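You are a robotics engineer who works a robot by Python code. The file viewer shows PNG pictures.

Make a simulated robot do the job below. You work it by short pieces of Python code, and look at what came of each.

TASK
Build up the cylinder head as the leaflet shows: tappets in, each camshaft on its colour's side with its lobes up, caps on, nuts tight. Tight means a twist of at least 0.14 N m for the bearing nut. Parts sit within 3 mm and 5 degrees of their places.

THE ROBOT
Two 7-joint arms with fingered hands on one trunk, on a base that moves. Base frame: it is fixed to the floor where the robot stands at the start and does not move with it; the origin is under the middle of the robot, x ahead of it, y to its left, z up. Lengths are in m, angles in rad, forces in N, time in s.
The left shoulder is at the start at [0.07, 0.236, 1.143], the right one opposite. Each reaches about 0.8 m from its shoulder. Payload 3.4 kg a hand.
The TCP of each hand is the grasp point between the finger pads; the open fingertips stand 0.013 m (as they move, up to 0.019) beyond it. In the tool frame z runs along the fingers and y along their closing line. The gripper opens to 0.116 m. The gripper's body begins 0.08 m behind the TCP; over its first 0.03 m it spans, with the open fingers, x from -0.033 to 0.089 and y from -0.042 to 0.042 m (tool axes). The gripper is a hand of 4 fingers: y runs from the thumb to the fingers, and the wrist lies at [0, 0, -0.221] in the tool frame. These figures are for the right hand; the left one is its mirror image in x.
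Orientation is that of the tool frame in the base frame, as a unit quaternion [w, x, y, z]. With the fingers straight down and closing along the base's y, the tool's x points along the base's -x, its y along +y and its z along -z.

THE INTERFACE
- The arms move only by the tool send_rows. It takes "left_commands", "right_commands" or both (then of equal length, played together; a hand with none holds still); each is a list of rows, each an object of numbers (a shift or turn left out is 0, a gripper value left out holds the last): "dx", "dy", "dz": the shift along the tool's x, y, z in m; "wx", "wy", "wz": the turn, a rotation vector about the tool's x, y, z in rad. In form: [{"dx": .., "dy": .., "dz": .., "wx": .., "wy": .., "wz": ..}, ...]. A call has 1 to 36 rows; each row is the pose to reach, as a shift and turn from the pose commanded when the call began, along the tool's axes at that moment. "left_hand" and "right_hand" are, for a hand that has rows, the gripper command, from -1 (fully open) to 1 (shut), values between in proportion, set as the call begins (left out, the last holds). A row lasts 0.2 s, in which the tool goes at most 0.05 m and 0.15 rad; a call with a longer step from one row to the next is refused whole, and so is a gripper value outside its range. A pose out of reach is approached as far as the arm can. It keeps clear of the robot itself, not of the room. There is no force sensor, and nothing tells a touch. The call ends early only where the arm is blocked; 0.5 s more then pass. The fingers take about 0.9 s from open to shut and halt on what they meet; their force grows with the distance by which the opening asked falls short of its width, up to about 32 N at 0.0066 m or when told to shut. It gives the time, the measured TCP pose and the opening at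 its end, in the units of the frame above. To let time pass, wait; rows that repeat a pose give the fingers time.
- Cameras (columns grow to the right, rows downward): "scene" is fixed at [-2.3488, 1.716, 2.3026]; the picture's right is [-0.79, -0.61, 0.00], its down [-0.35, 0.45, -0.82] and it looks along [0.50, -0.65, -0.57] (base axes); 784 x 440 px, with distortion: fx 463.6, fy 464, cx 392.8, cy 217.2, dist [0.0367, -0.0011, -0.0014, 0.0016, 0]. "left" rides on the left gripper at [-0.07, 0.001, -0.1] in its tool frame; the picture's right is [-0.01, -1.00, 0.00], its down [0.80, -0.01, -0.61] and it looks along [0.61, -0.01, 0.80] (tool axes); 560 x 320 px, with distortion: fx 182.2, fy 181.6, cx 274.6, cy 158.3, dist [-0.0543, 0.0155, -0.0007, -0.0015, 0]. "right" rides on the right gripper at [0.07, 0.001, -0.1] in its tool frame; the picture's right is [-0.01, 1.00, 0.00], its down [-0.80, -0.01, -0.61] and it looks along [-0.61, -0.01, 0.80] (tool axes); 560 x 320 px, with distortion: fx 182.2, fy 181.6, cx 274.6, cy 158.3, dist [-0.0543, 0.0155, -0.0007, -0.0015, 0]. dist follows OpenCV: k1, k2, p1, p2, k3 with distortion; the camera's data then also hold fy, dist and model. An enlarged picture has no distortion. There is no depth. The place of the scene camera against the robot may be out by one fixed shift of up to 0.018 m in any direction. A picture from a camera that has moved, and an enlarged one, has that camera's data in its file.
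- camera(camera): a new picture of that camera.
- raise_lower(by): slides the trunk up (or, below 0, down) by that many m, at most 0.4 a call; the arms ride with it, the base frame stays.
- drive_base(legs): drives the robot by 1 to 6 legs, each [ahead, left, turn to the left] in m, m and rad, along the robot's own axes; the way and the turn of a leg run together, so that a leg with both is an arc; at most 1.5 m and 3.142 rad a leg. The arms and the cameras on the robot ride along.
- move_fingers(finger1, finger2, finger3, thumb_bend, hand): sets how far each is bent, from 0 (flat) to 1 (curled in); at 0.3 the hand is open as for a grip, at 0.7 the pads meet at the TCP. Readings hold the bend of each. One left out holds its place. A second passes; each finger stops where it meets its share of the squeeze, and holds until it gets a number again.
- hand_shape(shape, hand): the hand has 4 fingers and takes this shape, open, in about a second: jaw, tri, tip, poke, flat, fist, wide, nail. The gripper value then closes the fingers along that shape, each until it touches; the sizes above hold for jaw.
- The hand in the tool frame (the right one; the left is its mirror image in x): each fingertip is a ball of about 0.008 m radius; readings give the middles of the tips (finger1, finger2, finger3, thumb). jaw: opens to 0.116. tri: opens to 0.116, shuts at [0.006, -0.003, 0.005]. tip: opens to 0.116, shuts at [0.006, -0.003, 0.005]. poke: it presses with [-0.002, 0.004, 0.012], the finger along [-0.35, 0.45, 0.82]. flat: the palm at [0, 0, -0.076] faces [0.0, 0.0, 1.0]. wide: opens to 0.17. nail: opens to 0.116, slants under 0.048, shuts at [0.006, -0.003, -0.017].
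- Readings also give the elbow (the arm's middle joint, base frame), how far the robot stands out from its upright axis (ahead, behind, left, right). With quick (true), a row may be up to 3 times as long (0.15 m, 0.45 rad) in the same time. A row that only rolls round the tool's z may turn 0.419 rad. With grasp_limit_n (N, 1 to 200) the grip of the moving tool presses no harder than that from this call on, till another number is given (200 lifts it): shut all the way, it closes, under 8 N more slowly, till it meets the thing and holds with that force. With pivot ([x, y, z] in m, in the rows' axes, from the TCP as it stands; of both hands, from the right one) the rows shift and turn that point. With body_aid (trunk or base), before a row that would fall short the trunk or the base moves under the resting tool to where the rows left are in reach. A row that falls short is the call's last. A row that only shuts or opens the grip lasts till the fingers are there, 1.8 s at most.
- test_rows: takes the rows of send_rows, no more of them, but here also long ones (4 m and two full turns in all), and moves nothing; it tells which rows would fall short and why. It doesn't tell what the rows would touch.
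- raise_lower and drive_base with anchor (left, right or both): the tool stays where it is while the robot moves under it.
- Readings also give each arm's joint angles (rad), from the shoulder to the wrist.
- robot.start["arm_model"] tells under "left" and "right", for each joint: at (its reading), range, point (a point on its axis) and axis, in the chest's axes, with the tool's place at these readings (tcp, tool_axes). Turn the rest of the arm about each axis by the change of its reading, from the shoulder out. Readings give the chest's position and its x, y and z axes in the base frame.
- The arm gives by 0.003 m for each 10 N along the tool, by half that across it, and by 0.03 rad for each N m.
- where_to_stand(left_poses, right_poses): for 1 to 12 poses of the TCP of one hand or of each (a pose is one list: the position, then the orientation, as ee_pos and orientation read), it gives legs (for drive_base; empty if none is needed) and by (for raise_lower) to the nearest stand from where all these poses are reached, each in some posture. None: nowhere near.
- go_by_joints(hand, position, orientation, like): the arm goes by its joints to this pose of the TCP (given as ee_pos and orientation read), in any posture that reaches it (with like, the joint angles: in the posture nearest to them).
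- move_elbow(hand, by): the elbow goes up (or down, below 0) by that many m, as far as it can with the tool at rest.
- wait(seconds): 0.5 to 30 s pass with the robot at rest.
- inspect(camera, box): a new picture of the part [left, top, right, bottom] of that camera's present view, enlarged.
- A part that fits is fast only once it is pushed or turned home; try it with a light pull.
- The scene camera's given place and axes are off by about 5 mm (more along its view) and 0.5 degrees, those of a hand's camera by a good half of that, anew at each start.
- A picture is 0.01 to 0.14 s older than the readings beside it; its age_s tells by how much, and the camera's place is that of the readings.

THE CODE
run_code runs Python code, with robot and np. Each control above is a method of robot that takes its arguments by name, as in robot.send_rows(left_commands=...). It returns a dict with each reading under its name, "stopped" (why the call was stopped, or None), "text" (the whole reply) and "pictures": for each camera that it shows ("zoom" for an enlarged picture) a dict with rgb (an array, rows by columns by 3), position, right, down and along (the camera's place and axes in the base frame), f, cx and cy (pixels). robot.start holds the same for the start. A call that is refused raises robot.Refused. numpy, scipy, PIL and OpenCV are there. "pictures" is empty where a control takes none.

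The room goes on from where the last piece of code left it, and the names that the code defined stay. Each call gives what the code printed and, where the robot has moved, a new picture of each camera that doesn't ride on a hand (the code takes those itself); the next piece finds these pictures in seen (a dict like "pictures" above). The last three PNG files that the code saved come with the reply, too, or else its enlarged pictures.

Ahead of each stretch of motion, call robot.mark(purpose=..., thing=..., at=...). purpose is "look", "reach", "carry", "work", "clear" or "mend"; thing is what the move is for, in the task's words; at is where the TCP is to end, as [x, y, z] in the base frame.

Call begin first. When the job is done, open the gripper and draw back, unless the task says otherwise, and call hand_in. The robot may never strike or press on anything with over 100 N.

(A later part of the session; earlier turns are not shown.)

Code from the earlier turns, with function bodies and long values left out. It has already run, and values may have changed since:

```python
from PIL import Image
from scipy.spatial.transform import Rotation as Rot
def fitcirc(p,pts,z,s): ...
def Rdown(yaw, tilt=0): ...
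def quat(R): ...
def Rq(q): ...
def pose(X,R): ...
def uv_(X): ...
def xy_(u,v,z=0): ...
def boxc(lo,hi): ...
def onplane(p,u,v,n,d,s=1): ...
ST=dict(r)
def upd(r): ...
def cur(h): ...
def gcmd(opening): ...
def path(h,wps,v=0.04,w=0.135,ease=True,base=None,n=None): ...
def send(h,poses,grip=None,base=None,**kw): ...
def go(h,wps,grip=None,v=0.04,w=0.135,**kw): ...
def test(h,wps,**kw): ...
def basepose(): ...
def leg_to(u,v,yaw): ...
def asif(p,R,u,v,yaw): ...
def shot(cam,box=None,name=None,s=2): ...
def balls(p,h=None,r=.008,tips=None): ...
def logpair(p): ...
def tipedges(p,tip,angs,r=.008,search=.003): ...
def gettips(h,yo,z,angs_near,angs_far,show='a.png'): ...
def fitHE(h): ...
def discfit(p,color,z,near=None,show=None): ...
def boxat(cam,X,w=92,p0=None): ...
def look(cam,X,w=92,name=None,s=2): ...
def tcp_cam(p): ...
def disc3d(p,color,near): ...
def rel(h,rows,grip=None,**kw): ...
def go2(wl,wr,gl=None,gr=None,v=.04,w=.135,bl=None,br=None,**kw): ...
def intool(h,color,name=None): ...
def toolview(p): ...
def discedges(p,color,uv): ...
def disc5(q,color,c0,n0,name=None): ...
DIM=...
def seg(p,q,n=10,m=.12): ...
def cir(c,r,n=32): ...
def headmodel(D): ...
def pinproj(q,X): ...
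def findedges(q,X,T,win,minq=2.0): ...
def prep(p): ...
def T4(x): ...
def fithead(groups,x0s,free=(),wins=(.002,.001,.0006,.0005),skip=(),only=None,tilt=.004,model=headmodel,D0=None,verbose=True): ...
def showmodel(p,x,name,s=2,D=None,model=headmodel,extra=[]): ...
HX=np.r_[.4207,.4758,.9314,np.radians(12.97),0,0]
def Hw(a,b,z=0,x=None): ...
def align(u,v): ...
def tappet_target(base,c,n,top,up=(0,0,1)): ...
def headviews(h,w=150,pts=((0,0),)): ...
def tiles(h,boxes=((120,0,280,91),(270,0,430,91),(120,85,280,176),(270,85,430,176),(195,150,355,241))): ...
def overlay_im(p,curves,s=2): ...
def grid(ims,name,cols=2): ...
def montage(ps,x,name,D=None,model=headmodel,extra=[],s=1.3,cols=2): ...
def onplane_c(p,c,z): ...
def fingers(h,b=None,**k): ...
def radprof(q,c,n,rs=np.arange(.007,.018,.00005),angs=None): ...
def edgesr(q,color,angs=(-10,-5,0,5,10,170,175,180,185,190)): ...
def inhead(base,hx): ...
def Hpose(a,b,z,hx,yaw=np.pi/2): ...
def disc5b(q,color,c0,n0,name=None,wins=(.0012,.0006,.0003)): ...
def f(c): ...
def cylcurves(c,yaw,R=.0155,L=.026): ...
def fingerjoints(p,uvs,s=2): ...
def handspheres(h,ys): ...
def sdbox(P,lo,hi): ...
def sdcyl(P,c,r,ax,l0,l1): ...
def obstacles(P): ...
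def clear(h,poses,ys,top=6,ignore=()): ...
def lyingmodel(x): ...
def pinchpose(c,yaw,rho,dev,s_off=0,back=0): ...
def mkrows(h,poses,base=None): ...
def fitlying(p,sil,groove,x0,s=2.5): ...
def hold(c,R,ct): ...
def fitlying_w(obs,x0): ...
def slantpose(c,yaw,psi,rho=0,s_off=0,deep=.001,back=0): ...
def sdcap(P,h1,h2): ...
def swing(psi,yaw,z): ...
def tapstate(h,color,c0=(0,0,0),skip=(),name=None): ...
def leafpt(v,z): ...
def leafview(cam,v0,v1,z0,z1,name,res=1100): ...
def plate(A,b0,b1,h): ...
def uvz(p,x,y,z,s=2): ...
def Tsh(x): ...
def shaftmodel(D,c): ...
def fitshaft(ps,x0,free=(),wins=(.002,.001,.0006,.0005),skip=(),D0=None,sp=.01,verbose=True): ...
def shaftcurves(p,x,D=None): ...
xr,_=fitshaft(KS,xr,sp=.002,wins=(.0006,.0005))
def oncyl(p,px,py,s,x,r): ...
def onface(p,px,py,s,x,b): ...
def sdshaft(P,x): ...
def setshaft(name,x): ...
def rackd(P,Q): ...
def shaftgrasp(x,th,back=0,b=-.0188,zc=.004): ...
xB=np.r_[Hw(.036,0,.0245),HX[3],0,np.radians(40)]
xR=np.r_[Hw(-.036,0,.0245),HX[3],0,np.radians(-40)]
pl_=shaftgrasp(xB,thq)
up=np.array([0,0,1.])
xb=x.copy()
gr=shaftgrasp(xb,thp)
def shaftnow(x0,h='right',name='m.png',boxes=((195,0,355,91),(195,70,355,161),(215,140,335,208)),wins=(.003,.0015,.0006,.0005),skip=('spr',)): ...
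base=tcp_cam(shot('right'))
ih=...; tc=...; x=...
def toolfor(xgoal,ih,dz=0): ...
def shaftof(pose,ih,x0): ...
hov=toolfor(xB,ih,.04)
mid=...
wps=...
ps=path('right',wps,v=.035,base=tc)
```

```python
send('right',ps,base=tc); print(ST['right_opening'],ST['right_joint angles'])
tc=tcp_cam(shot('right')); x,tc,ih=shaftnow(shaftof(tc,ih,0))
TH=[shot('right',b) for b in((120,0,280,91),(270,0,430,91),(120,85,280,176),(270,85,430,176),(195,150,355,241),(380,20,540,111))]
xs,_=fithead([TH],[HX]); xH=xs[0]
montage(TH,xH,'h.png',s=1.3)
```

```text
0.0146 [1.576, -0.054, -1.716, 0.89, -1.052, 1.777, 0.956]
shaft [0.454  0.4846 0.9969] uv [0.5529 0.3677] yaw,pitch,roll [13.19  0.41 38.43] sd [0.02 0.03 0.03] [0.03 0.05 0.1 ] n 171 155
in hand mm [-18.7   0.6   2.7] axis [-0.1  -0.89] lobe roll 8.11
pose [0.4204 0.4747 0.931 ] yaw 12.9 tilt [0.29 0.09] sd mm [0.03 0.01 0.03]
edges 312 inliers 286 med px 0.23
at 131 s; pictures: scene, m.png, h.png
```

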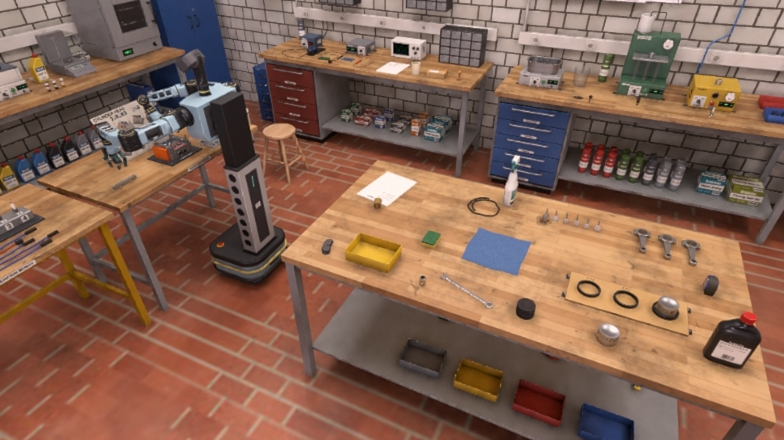

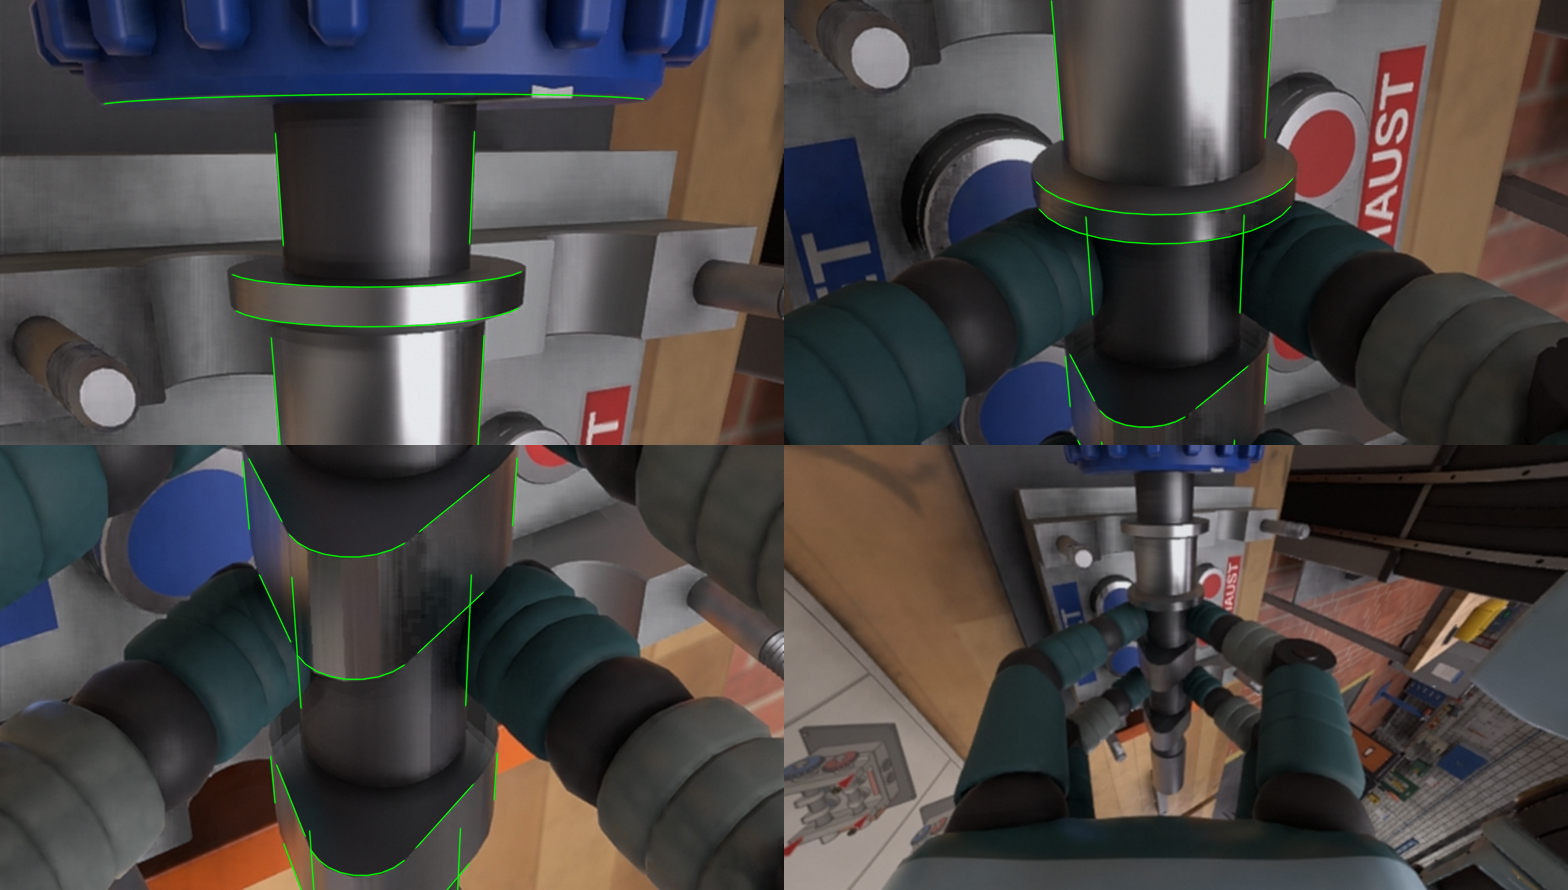

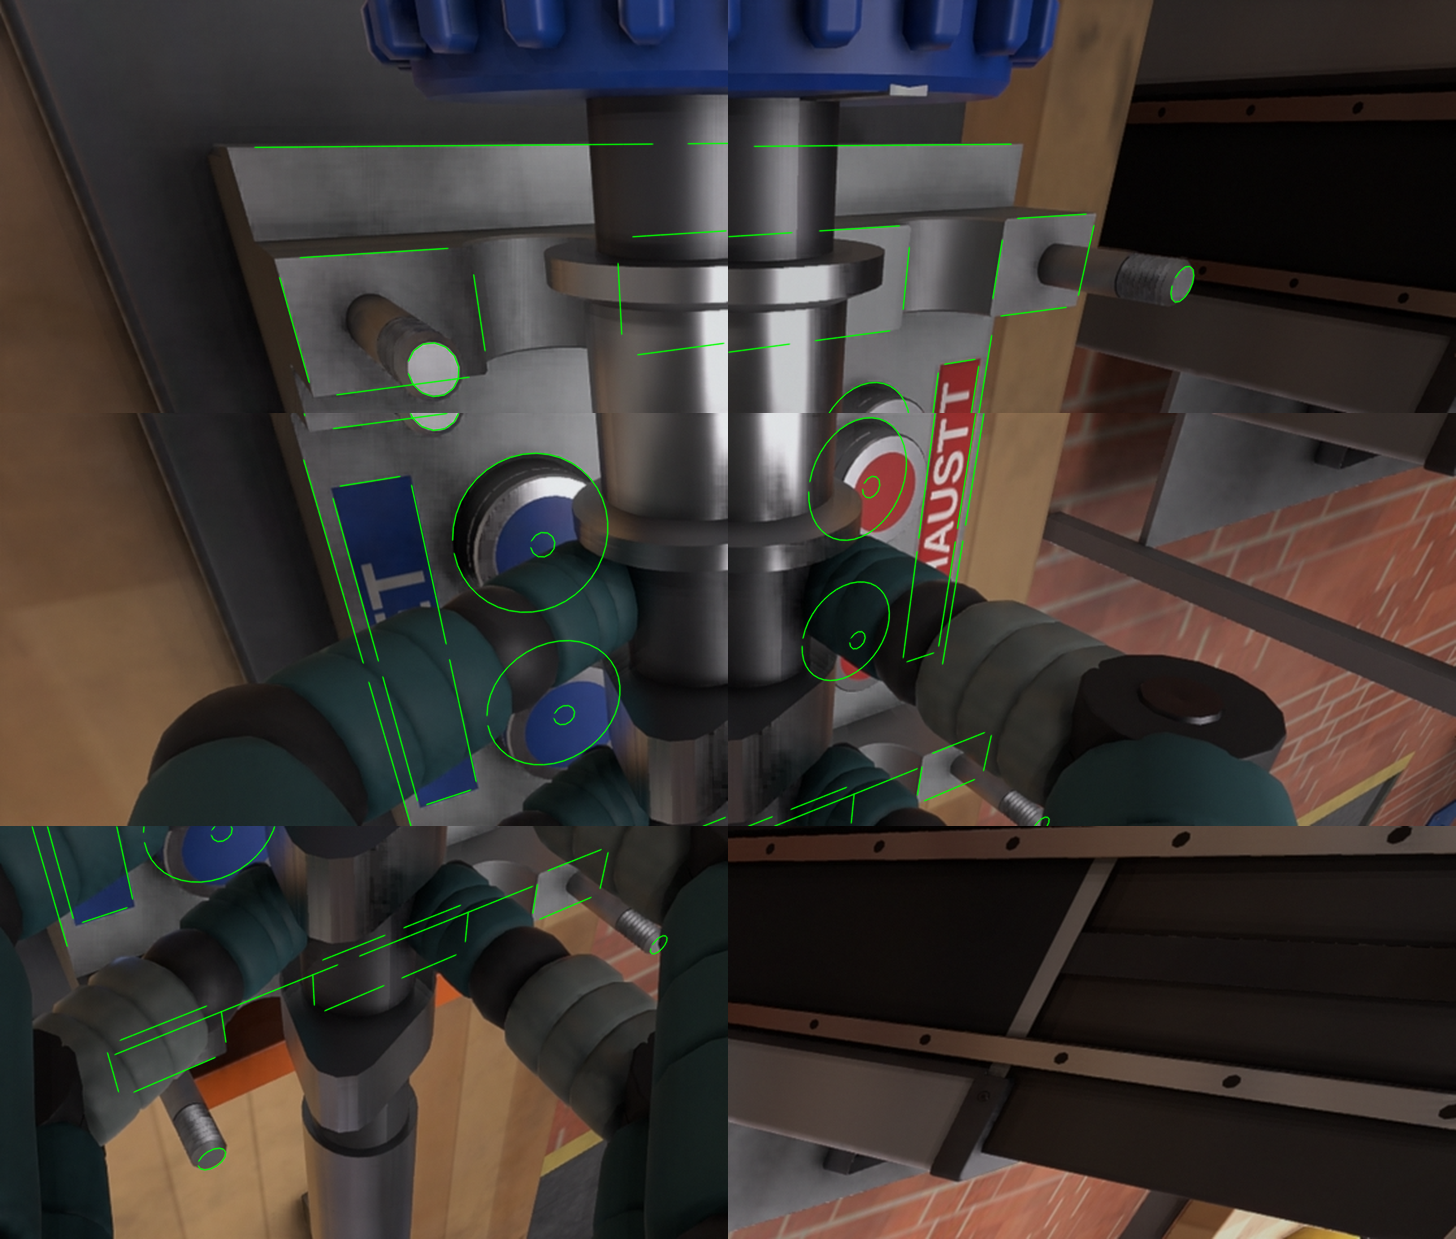

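```python
def goalshaft(xH,a,roll):
    R,t=T4(xH); Rs=R@Rot.from_euler('y',np.radians(roll)).as_matrix(); return np.r_[R@[a,0,.0245]+t,Rot.from_matrix(Rs).as_euler('ZXY')]
def shafterr(x,xH,a,roll):
    R,t=T4(xH); Rs,ts=Tsh(x); print('vs seat: right journal',np.round((R.T@(ts+Rs[:,1]*-.062-t)-[a,-.062,.0245])*1000,1),'left',np.round((R.T@(ts+Rs[:,1]*.062-t)-[a,.062,.0245])*1000,1),'roll err',round(float(np.degrees(Rot.from_matrix(R.T@Rs).as_euler('ZXY')[2]))-roll,2))
shafterr(x,xH,.036,40)
print('mark',oncyl(TH[1],908-728,90,1.3,x,.026))
g=goalshaft(xH,.036,40)
ps=path('right',[toolfor(g,ih,.024),toolfor(g,ih,.008)],v=.012,base=tc); send('right',ps,base=tc)
def both(x0,xH0,a,roll):
    x,tc,ih=shaftnow(x0)
    TH=[shot('right',b) for b in((60,0,220,91),(120,0,280,91),(290,0,450,91),(100,85,260,176),(290,85,450,176),(195,150,355,241))]
    xs,_=fithead([TH],[xH0]); montage(TH,xs[0],'h.png',s=1.1); shafterr(x,xs[0],a,roll); return x,tc,ih,xs[0]
x,tc,ih,xH=both(g+np.r_[0,0,.008,0,0,0],xH,.036,40)
```

```text
vs seat: right journal [-0.9  2.5 41.3] left [-1.5  2.5 41.5] roll err -1.66
mark (-1.8, np.float64(-90.1))
shaft [0.4569 0.4839 0.9631] uv [0.5556 0.3663] yaw,pitch,roll [12.72  0.45 40.15] sd [0.03 0.03 0.03] [0.04 0.05 0.11] n 173 157
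in hand mm [-18.7   0.5   2.8] axis [-0.04 -0.96] lobe roll 8.2
pose [0.4198 0.4761 0.9308] yaw 12.65 tilt [ 0.17 -0.71] sd mm [0.04 0.02 0.04]
edges 207 inliers 150 med px 0.41
vs seat: right journal [ 2.3 -0.4  7.1] left [ 2.2 -0.4  7.7] roll err 0.86
at 132 s; pictures: scene, m.png, h.png
```

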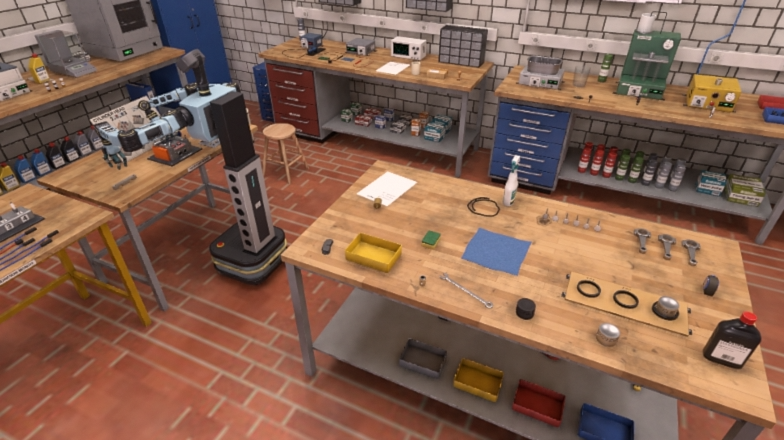

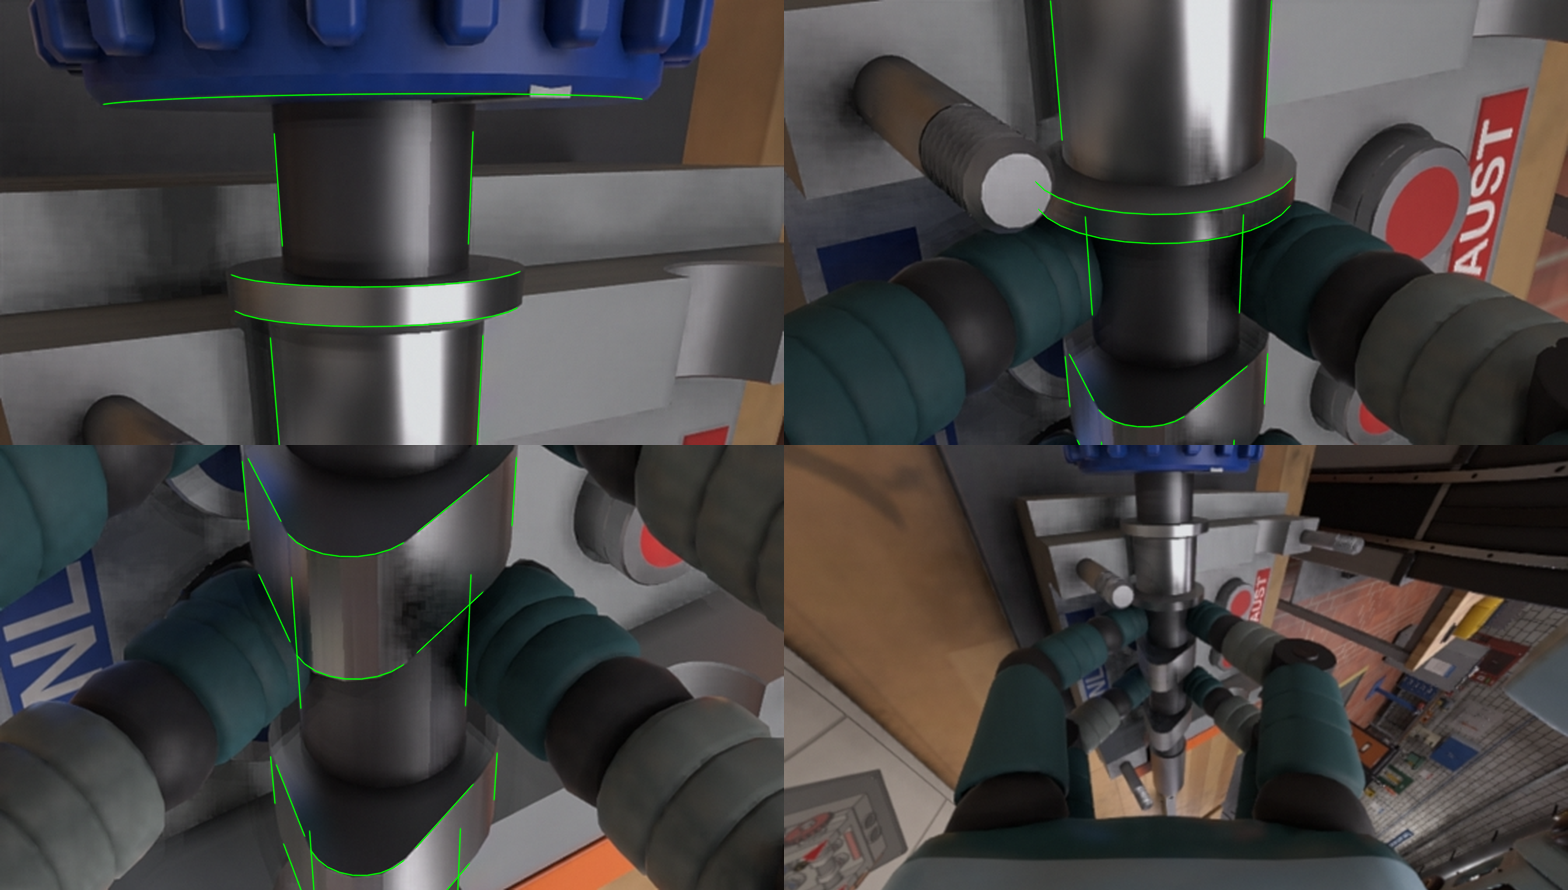

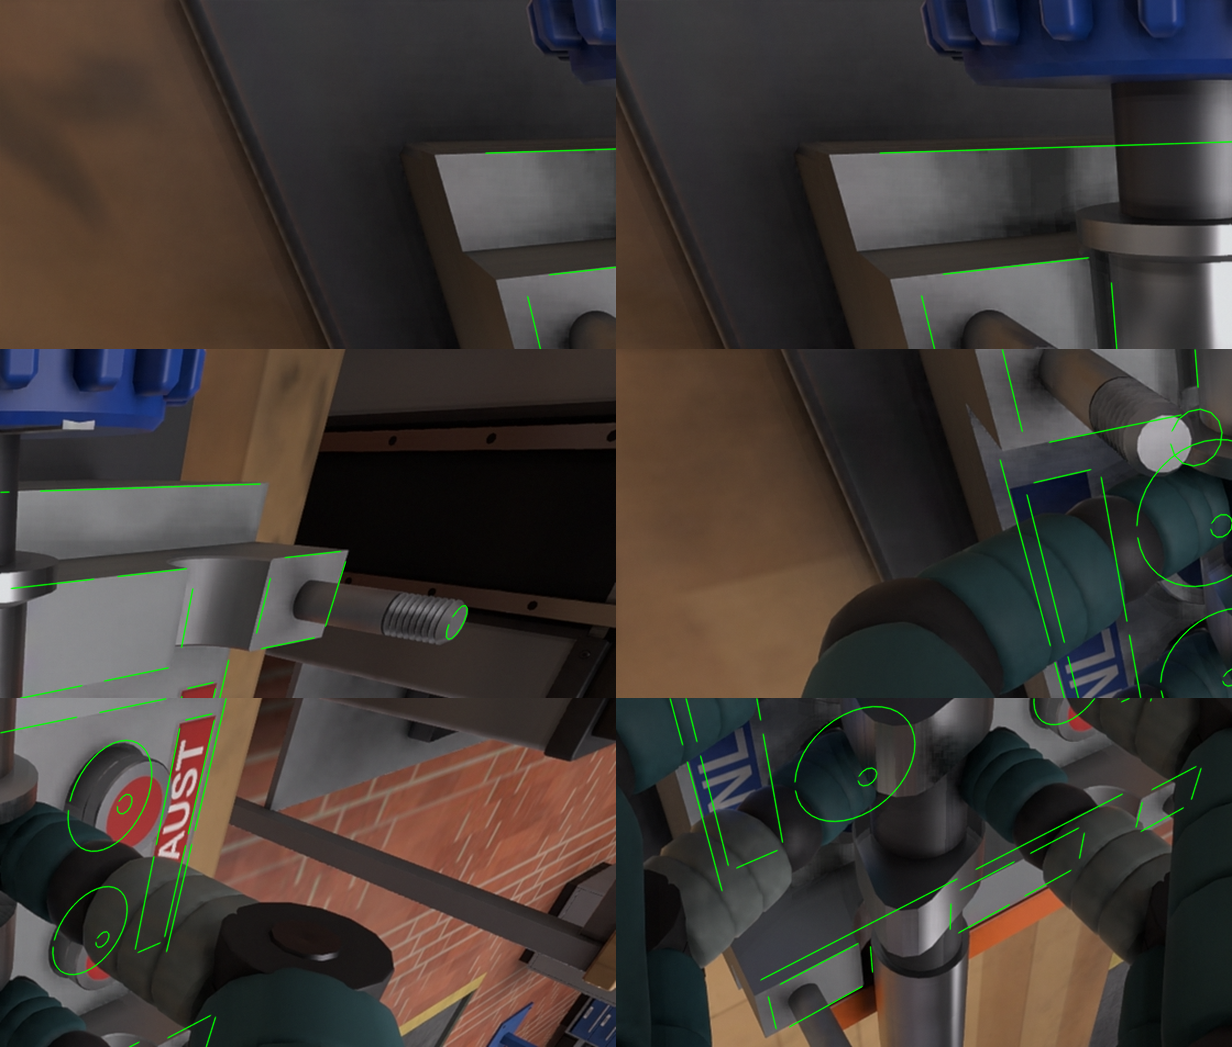

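```python
import io,contextlib
def headscore(TH,x):
    R,t=T4(x); M=headmodel(DIM); ks=[k for k in M if not k.startswith('stem')]; X=np.vstack([M[k][0] for k in ks])@R.T+t; T=np.vstack([M[k][1] for k in ks])@R.T; n=0
    for p in TH:
        q=prep(p); e=findedges(q,X,T,.0005)
        if e:
            i=np.array([a[0] for a in e]); d=((pinproj(q,X[i])[0]-np.array([a[1] for a in e]))*np.array([a[2] for a in e])).sum(1); n+=np.exp(-(d/1.)**2).sum()
    return n
def robusthead(TH,x0,skip=('stem','bore')):
    res=[]
    for d in((0,0,0),(.0025,0,0),(-.0025,0,0),(0,.002,0),(0,-.002,0)):
        xs,_=fithead([TH],[np.r_[np.array(x0[:3])+xy_(*d),x0[3]]],skip=skip,wins=(.002,.001,.0005),verbose=False,tilt=.002); res.append((headscore(TH,xs[0]),xs[0]))
        
    res.sort(key=lambda a:-a[0]); x=res[0][1]; print('head',np.round(x[:3],4),np.round(np.degrees(x[3:]),2),'scores',[round(a[0]) for a in res]); return x
def headtiles(h): return [shot(h,b) for b in((130,10,290,101),(290,20,450,111),(130,85,290,176),(290,85,450,176),(195,150,355,241))]
TH=headtiles('right'); xH=robusthead(TH,HX); montage(TH,xH,'h.png',s=1.2); shafterr(x,xH,.036,40)
```

```text
head [0.4224 0.4765 0.9316] [12.77  0.19  0.09] scores [296, 295, 295, 174, 157]
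vs seat: right journal [-0.9 -0.3  6.8] left [-0.8 -0.3  7.4] roll err 0.06
at 132 s; pictures: h.png
```

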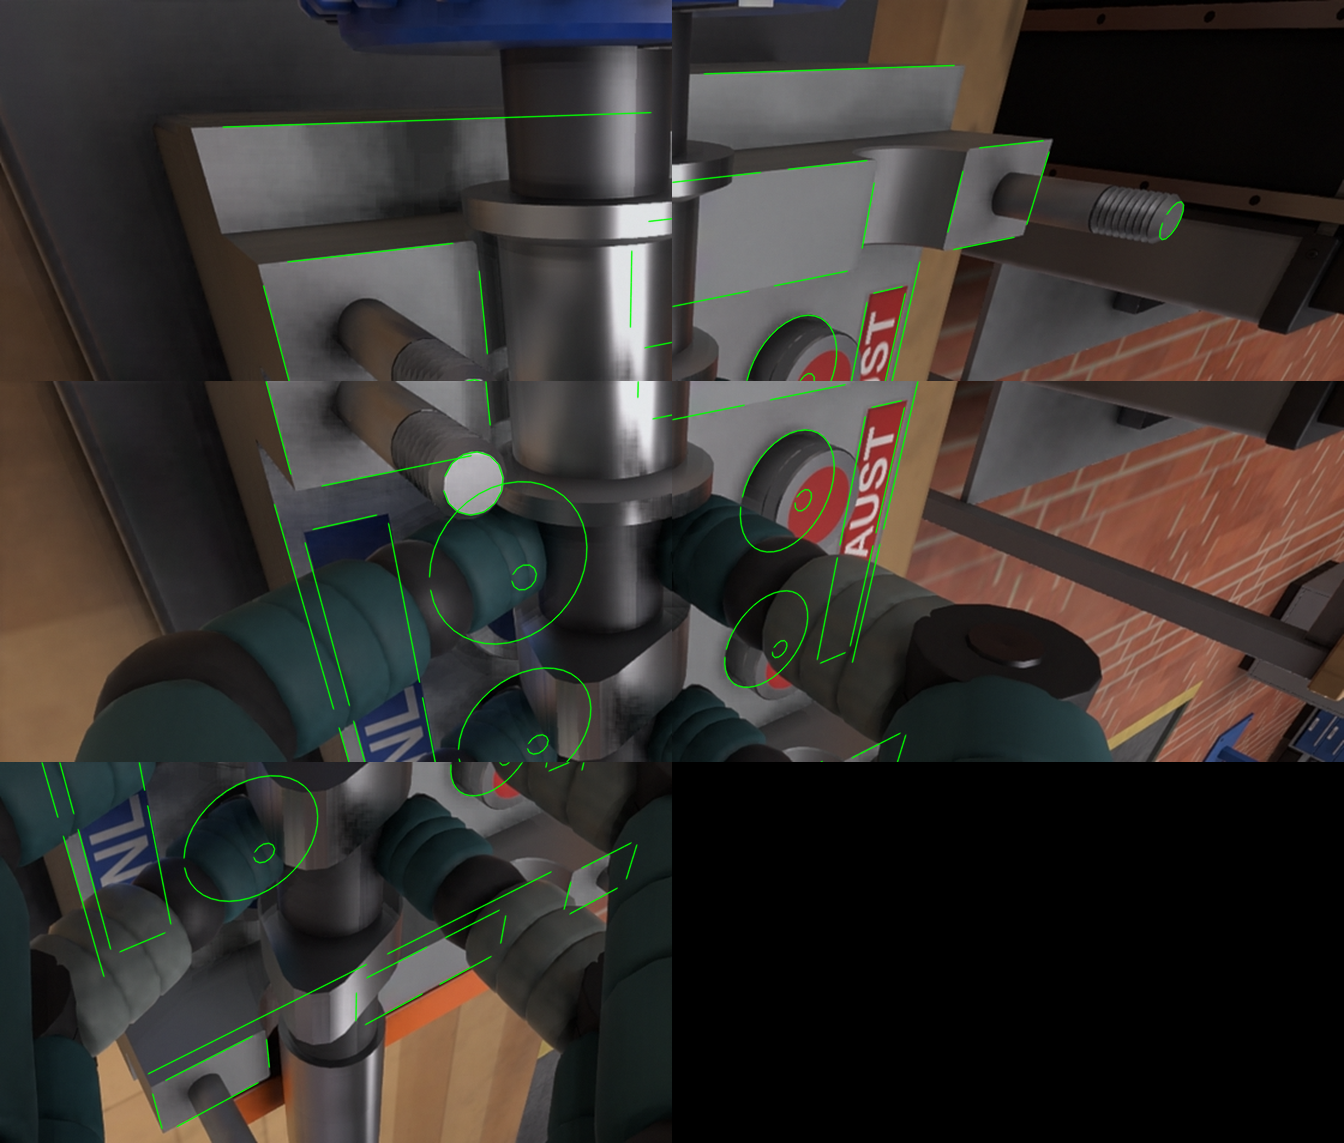

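```python
def both(x0,xH0,a,roll):
    x,tc,ih=shaftnow(x0); TH=headtiles('right'); xH=robusthead(TH,xH0); montage(TH[:4],xH,'h.png',s=1.); shafterr(x,xH,a,roll); return x,tc,ih,xH
g=goalshaft(xH,.036,40)
ps=[toolfor(g,ih,.004),toolfor(g,ih,.001),toolfor(g,ih,-.0005)]; send('right',ps,base=tc)
x,tc,ih,xH=both(g,xH,.036,40); print(ST['right_fingertips'])
```

```text
shaft [0.4574 0.4834 0.9556] uv [0.556  0.3657] yaw,pitch,roll [12.82  0.37 40.06] sd [0.02 0.03 0.03] [0.04 0.05 0.12] n 160 136
in hand mm [-18.7   0.6   2.7] axis [-0.04 -0.88] lobe roll 8.14
head [0.4224 0.4754 0.9308] [12.85  0.21  0.11] scores [282, 282, 195, 192, 98]
vs seat: right journal [-0.1  0.1  0.2] left [-0.1  0.1  0.6] roll err -0.05
[[0.0197, 0.0151, 0.0049], [-0.0195, 0.0148, 0.0036], [-0.0189, -0.014, 0.0037], [0.0179, -0.0127, 0.0044]]
at 133 s; pictures: scene, m.png, h.png
```

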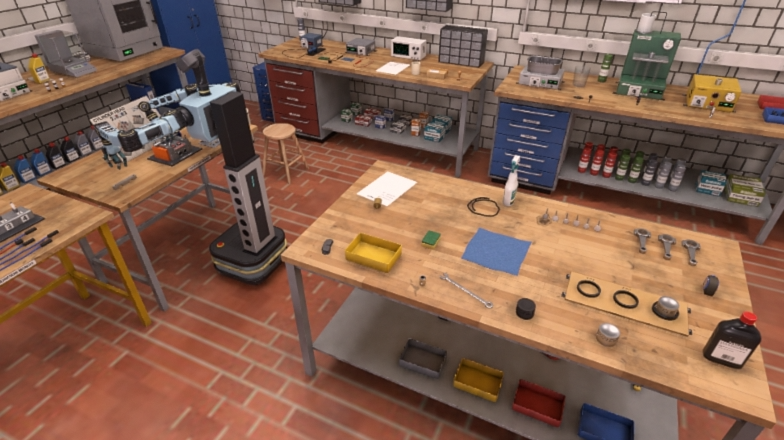

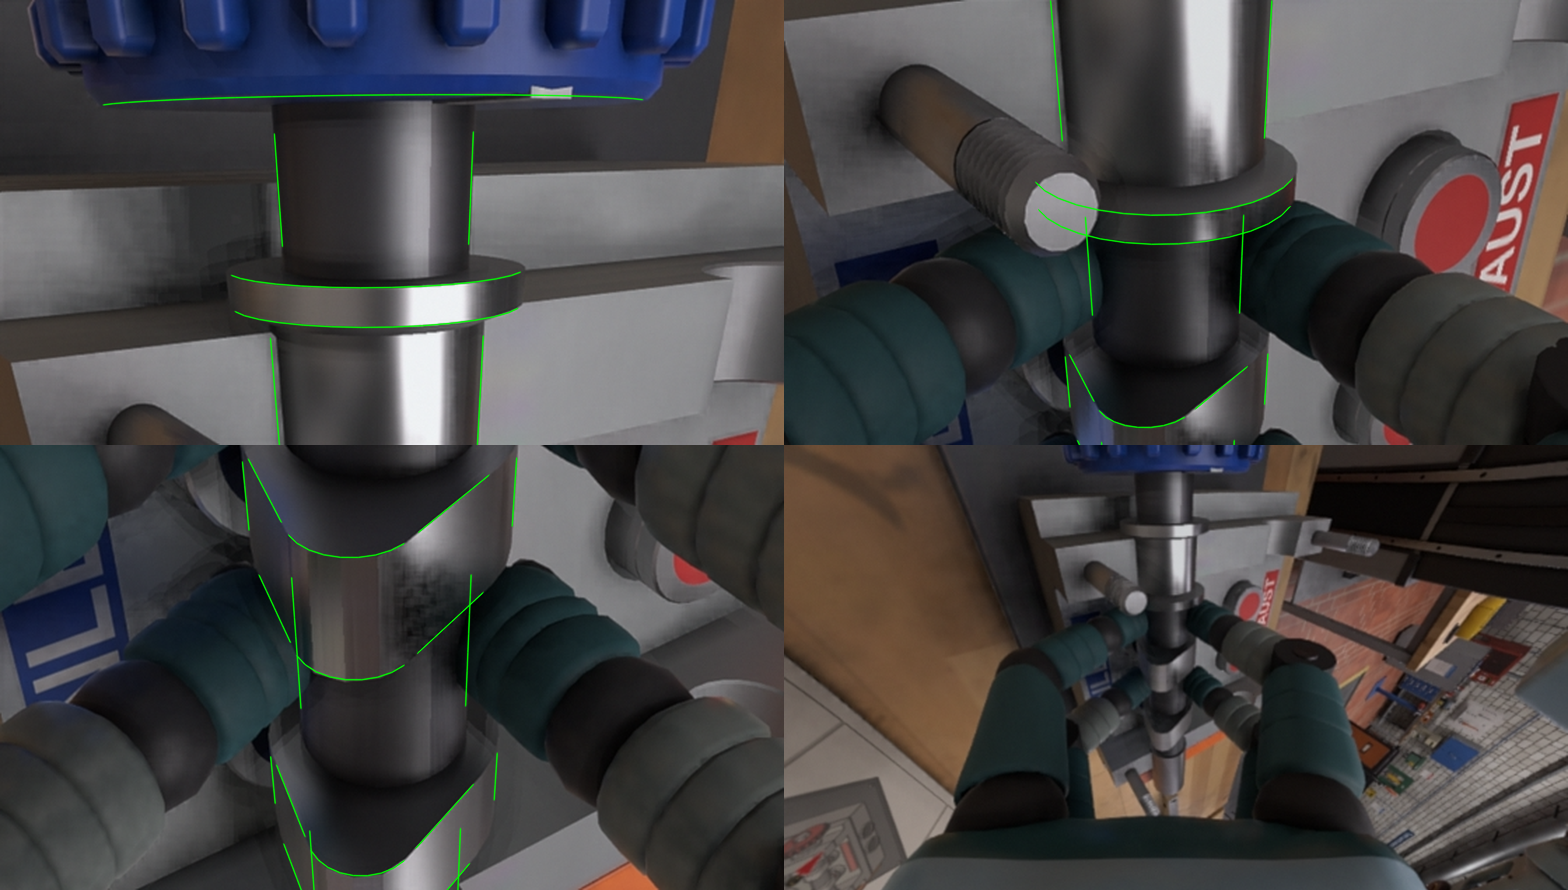

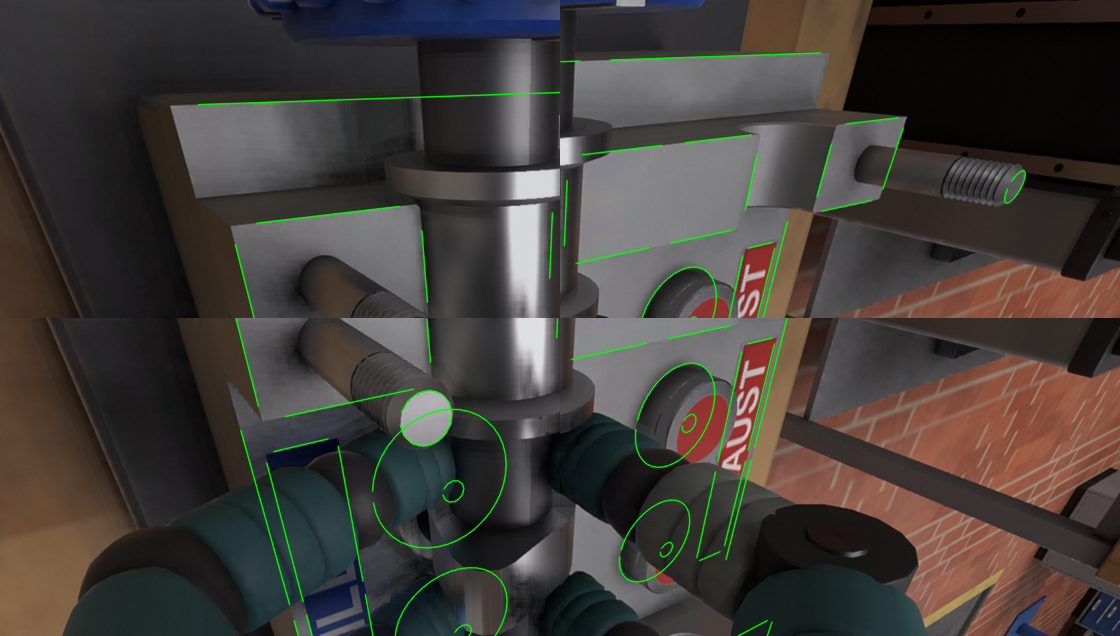

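```python
robot.mark(purpose='clear',thing='blue camshaft',at=[float(a) for a in tc[0]-.07*tc[1][:,2]])
rel('right',[(0,0,0,0,0,0)],gcmd(.030)); print(ST['right_opening'],ST['right_fingertips'])
x,tc,ih,xH=both(x,xH,.036,40)
```

```text
0.0317 [[0.0193, 0.0238, 0.0039], [-0.019, 0.0233, 0.0039], [-0.0189, -0.0226, 0.0045], [0.0184, -0.0232, 0.0039]]
shaft [0.4567 0.4823 0.9556] uv [0.5551 0.3648] yaw,pitch,roll [12.78  0.23 41.79] sd [0.03 0.03 0.03] [0.04 0.05 0.11] n 166 130
in hand mm [-18.6  -0.7   1.7] axis [-0.09 -0.87] lobe roll 9.79
head [0.4214 0.4744 0.9313] [12.85  0.16  0.16] scores [296, 296, 296, 293, 170]
vs seat: right journal [ 0.1 -0.  -0.1] left [ 0.2 -0.   0. ] roll err 1.63
at 134 s; pictures: scene, m.png, h.png
```

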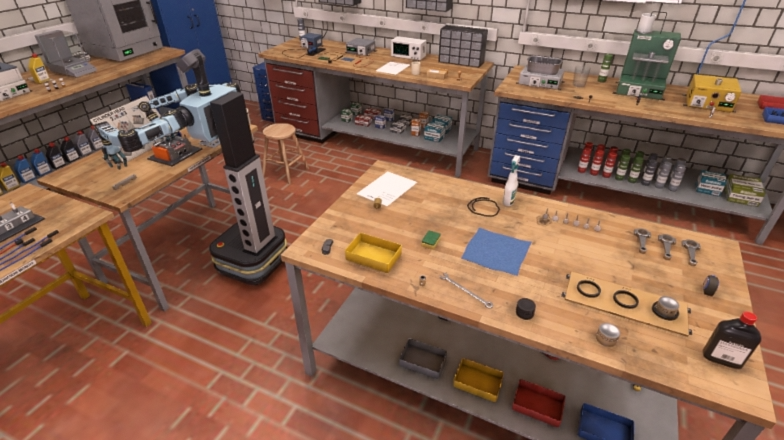

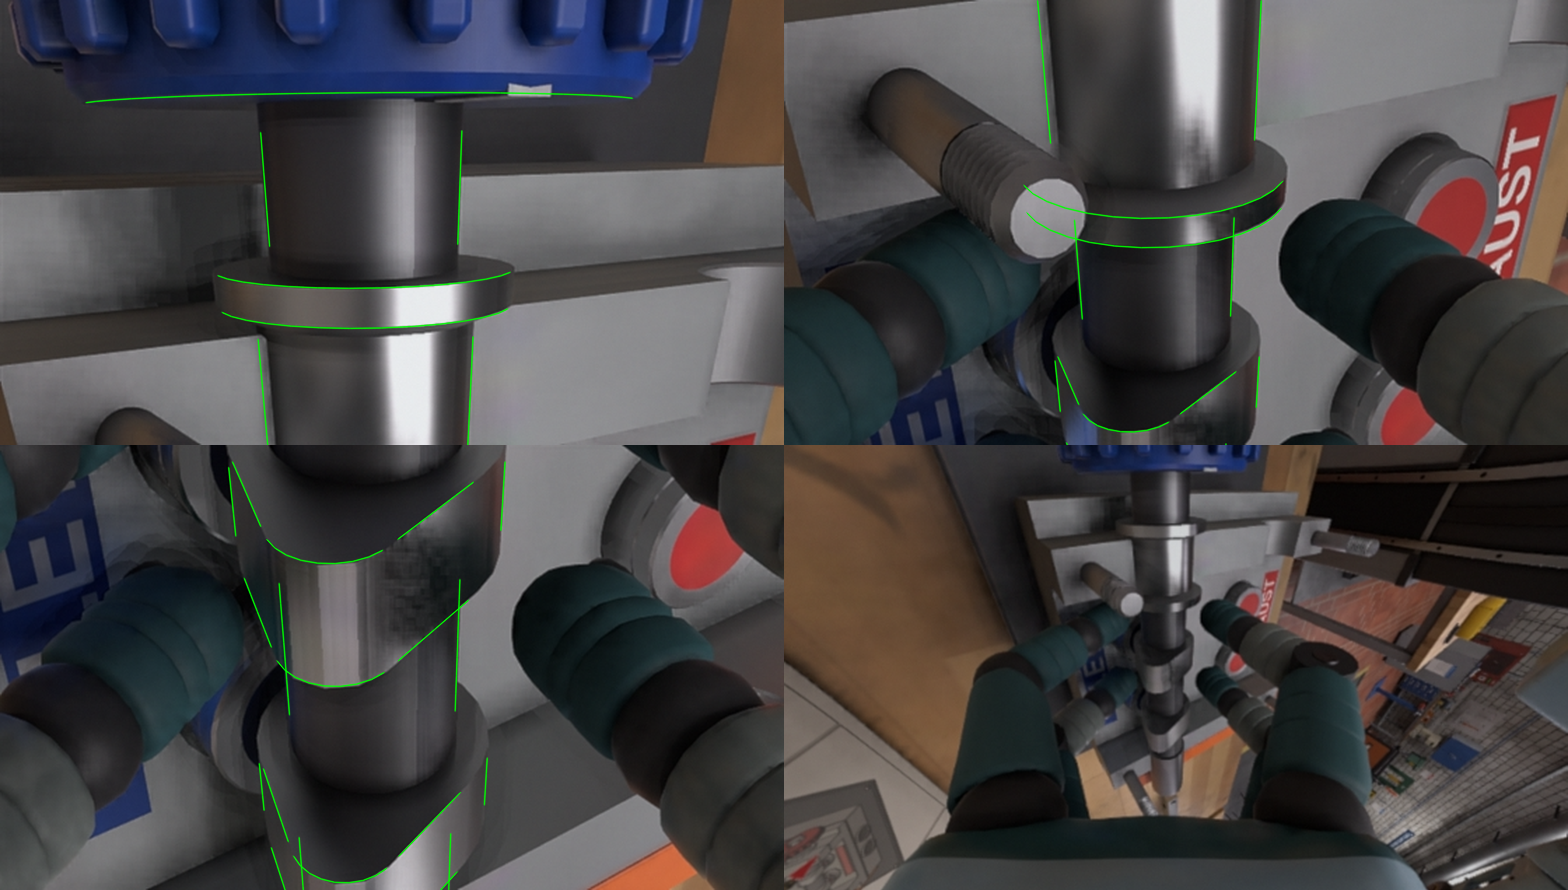

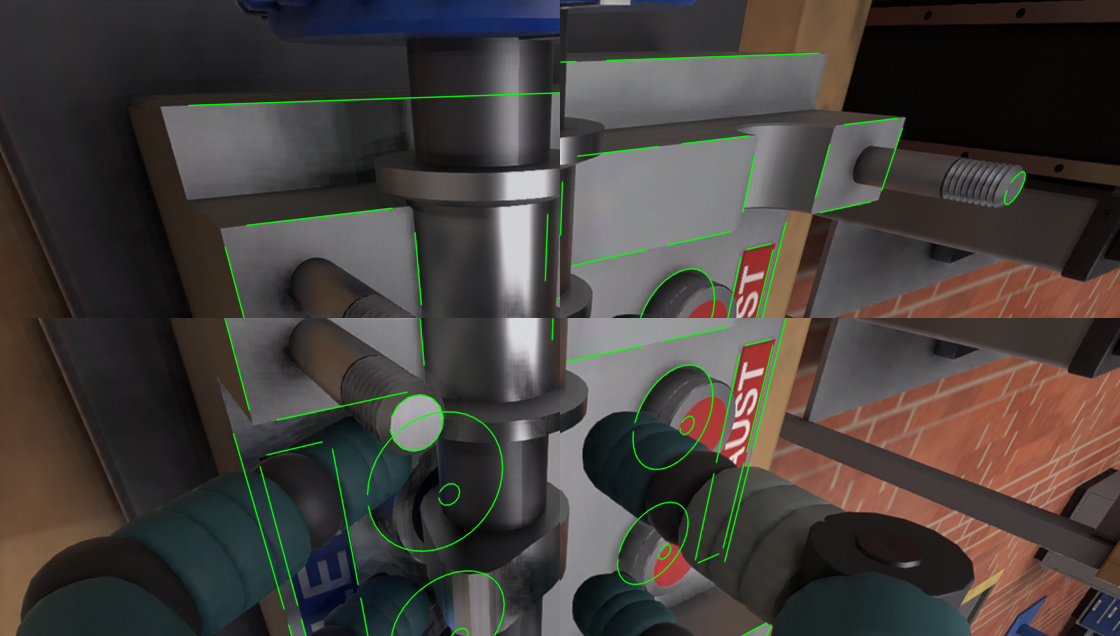

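```python
xblue=x.copy(); setshaft('blue',xblue); setshaft('red',xr)
thp=np.radians(30); xr[3]=np.radians(13.05); xr[4]=.004
pre=shaftgrasp(xr,thp,.05); gr=shaftgrasp(xr,thp,zc=.0045); pl_=shaftgrasp(xR,np.radians(-20))
p1=tc[0]-.045*tc[1][:,2]
wps=[(p1,tc[1]),(p1+xy_(.012,-.03,.04),tc[1]),(xy_(.598,.10,1.02),pre[1]),pre]
ps=path('right',wps,v=.045,base=tc); print(len(ps)); clear('right',ps,[.024]*4,top=8)
clear('right',[pre,gr],[.025]*4)
more=path('right',[gr,(gr[0]+.1*up,gr[1]),(pl_[0]+.08*up,pl_[1]),pl_],base=pre,v=.045)
print(robot.test_rows(right_commands=mkrows('right',ps+more,tc))['text'])
setshaft('red',xR); clear('right',[pl_],[.024]*4); clear('right',[pl_],[.014]*4); setshaft('red',xr)
```

```text
11
clear mm: [('wallR', 9.1, 'th_0', 0), ('blue', 10.1, 'th_0', 0), ('stud', 13.3, 'th_0', 0), ('bluecore', 15.0, 'f2_0', 0), ('tappets', 21.4, 'th_0', 0), ('body', 22.8, 'f3_0', 0), ('red', 25.6, 'f1_0', 10), ('rack', 26.0, 'th_0', 10)]
clear mm: [('rack', 5.2, 'th_1', 1), ('red', 5.3, 'f1_0', 1), ('redcore', 7.0, 'f1_0', 1), ('bench', 30.2, 'th_0', 1), ('leaflet', 171.8, 'f3_1', 1), ('plate', 219.3, 'f3_0', 1)]
every row is in reach
right fingertips at the last pose, as now bent (base frame): [[0.374, 0.426, 0.948], [0.365, 0.463, 0.948], [0.408, 0.473, 0.963], [0.416, 0.437, 0.964]]
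clear mm: [('red', 4.7, 'th_0', 0), ('wallR', 6.0, 'f1_0', 0), ('redcore', 6.0, 'f3_0', 0), ('tappets', 6.2, 'f1_0', 0), ('body', 7.4, 'f1_0', 0), ('stud', 11.4, 'f1_0', 0)]
clear mm: [('redcore', -4.0, 'f3_0', 0), ('red', 1.6, 'f1_0', 0), ('tappets', 2.9, 'f1_0', 0), ('wallR', 6.4, 'f1_0', 0), ('stud', 10.2, 'f1_1', 0), ('body', 10.8, 'f1_0', 0)]
at 134 s; pictures: scene
```

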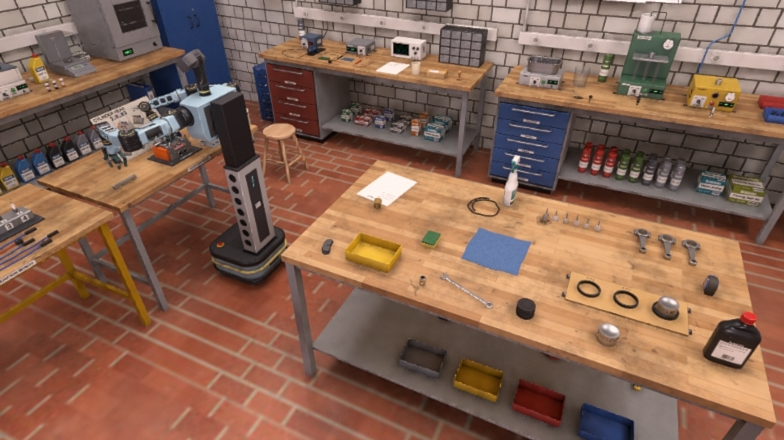

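```python
robot.mark(purpose='reach',thing='red camshaft',at=[float(a) for a in gr[0]])
zt=tc[1][:,2]
ps=[(tc[0]-.012*zt,tc[1]),(tc[0]-.032*zt,tc[1])]; ps+=path('right',[(tc[0]-.055*zt,tc[1]),(tc[0]-.055*zt+xy_(.008,-.035,.03),tc[1]),(xy_(.598,.10,1.02),pre[1]),pre],v=.045,base=ps[-1],ease=True)
clear('right',ps,[.024]*4)
send('right',ps,base=tc); print(ST['right_joint angles'])
x,tc,ih=shaftnow(xr,boxes=((200,0,360,91),(200,70,360,161),(215,130,345,204)),skip=())
```

```text
clear mm: [('wallR', 5.0, 'th_0', 0), ('blue', 5.7, 'th_0', 0), ('bluecore', 6.8, 'f3_0', 0), ('tappets', 9.2, 'th_0', 0), ('stud', 10.5, 'th_0', 0), ('body', 11.3, 'f3_0', 0)]
[1.552, 0.698, -1.822, 1.045, -1.276, 1.826, 0.344]
shaft [0.5529 0.1451 0.9105] uv [0.5715 0.0145] yaw,pitch,roll [12.7   0.34 10.07] sd [0.03 0.02 0.03] [0.03 0.04 0.15] n 266 250
in hand mm [-19.2   2.4  54.8] axis [-0.12 -0.59] lobe roll -19.95
at 138 s; pictures: scene, m.png
```

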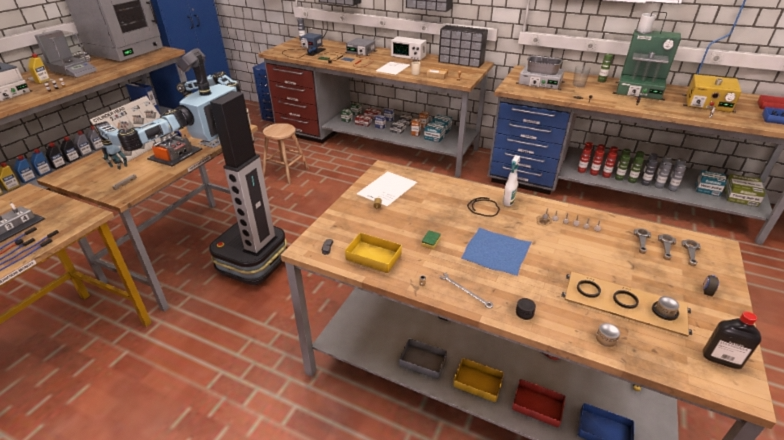

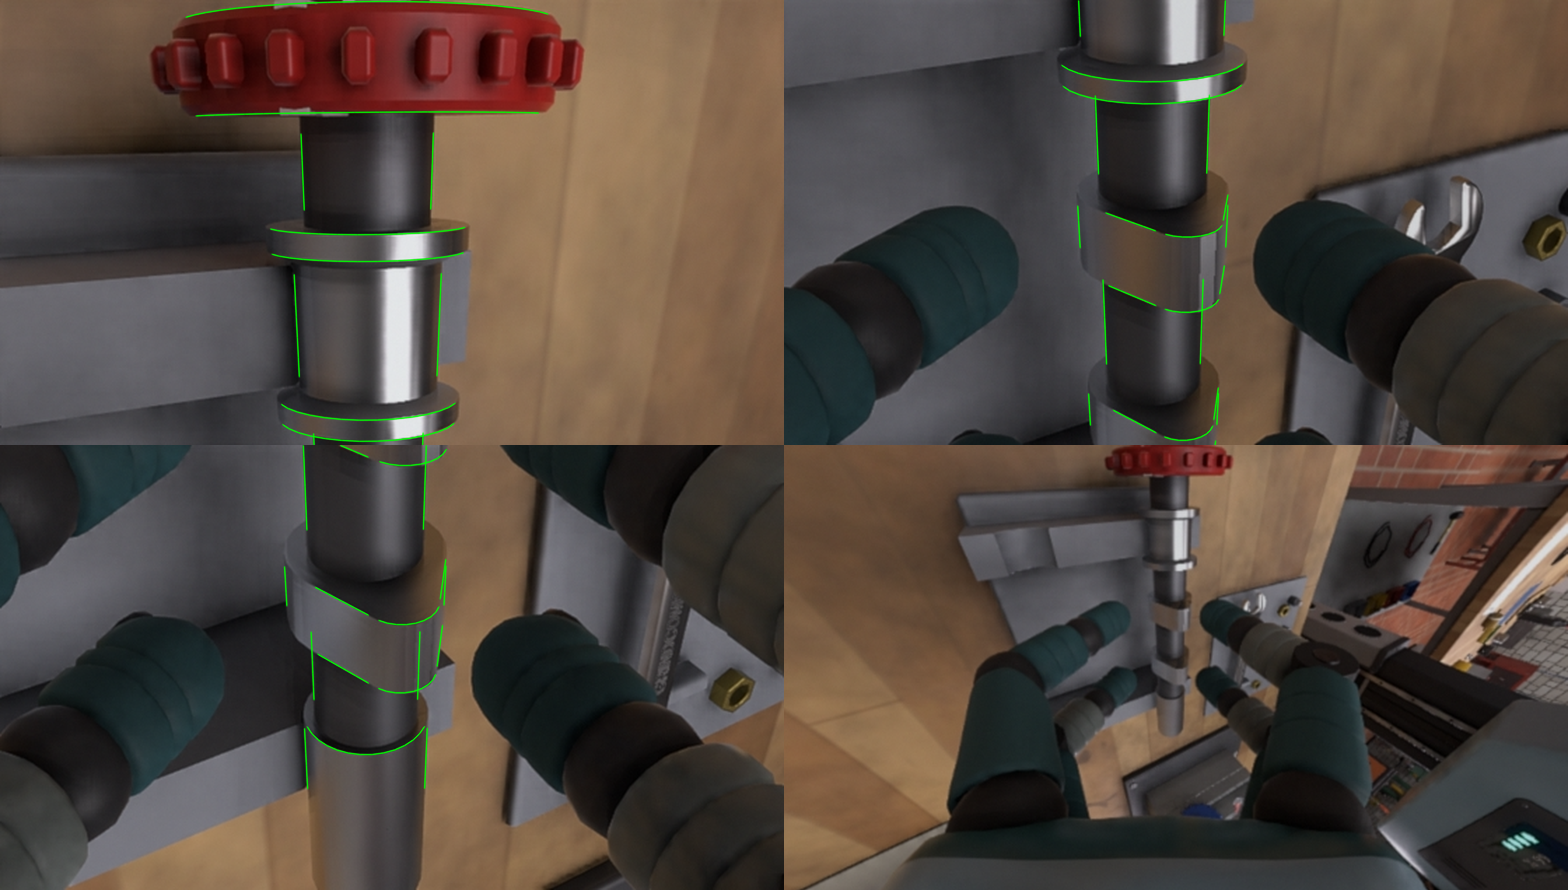

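```python
gr=shaftgrasp(x,thp,zc=.0045); g0=shaftgrasp(x,thp,back=.028,zc=.0045)
send('right',path('right',[g0,gr],v=.02,base=tc),base=tc)
x,tc,ih=shaftnow(x,name='m0.png')
if abs(ih[0][0]+.0188)<.0012 and abs(ih[0][1])<.0015 and abs(ih[0][2]-.004)<.0016:
    rel('right',[(0,0,0,0,0,0)],1); print(ST['right_opening'],ST['right_fingertips'])
    robot.mark(purpose='carry',thing='red camshaft',at=[float(a) for a in pl_[0]])
    tc=tcp_cam(shot('right')); send('right',path('right',[(tc[0]+.03*up,tc[1])],v=.015,base=tc),base=tc); print(ST['right_opening'])
    x,tc,ih=shaftnow(x+np.r_[0,0,.03,0,0,0])
```

```text
shaft [0.5534 0.1458 0.9103] uv [0.572  0.0151] yaw,pitch,roll [12.9   0.23 10.04] sd [0.03 0.03 0.03] [0.03 0.06 0.11] n 180 155
in hand mm [-17.3  -0.9   5. ] axis [0.05 0.18] lobe roll -20.2
at 139 s; pictures: scene, m0.png
```

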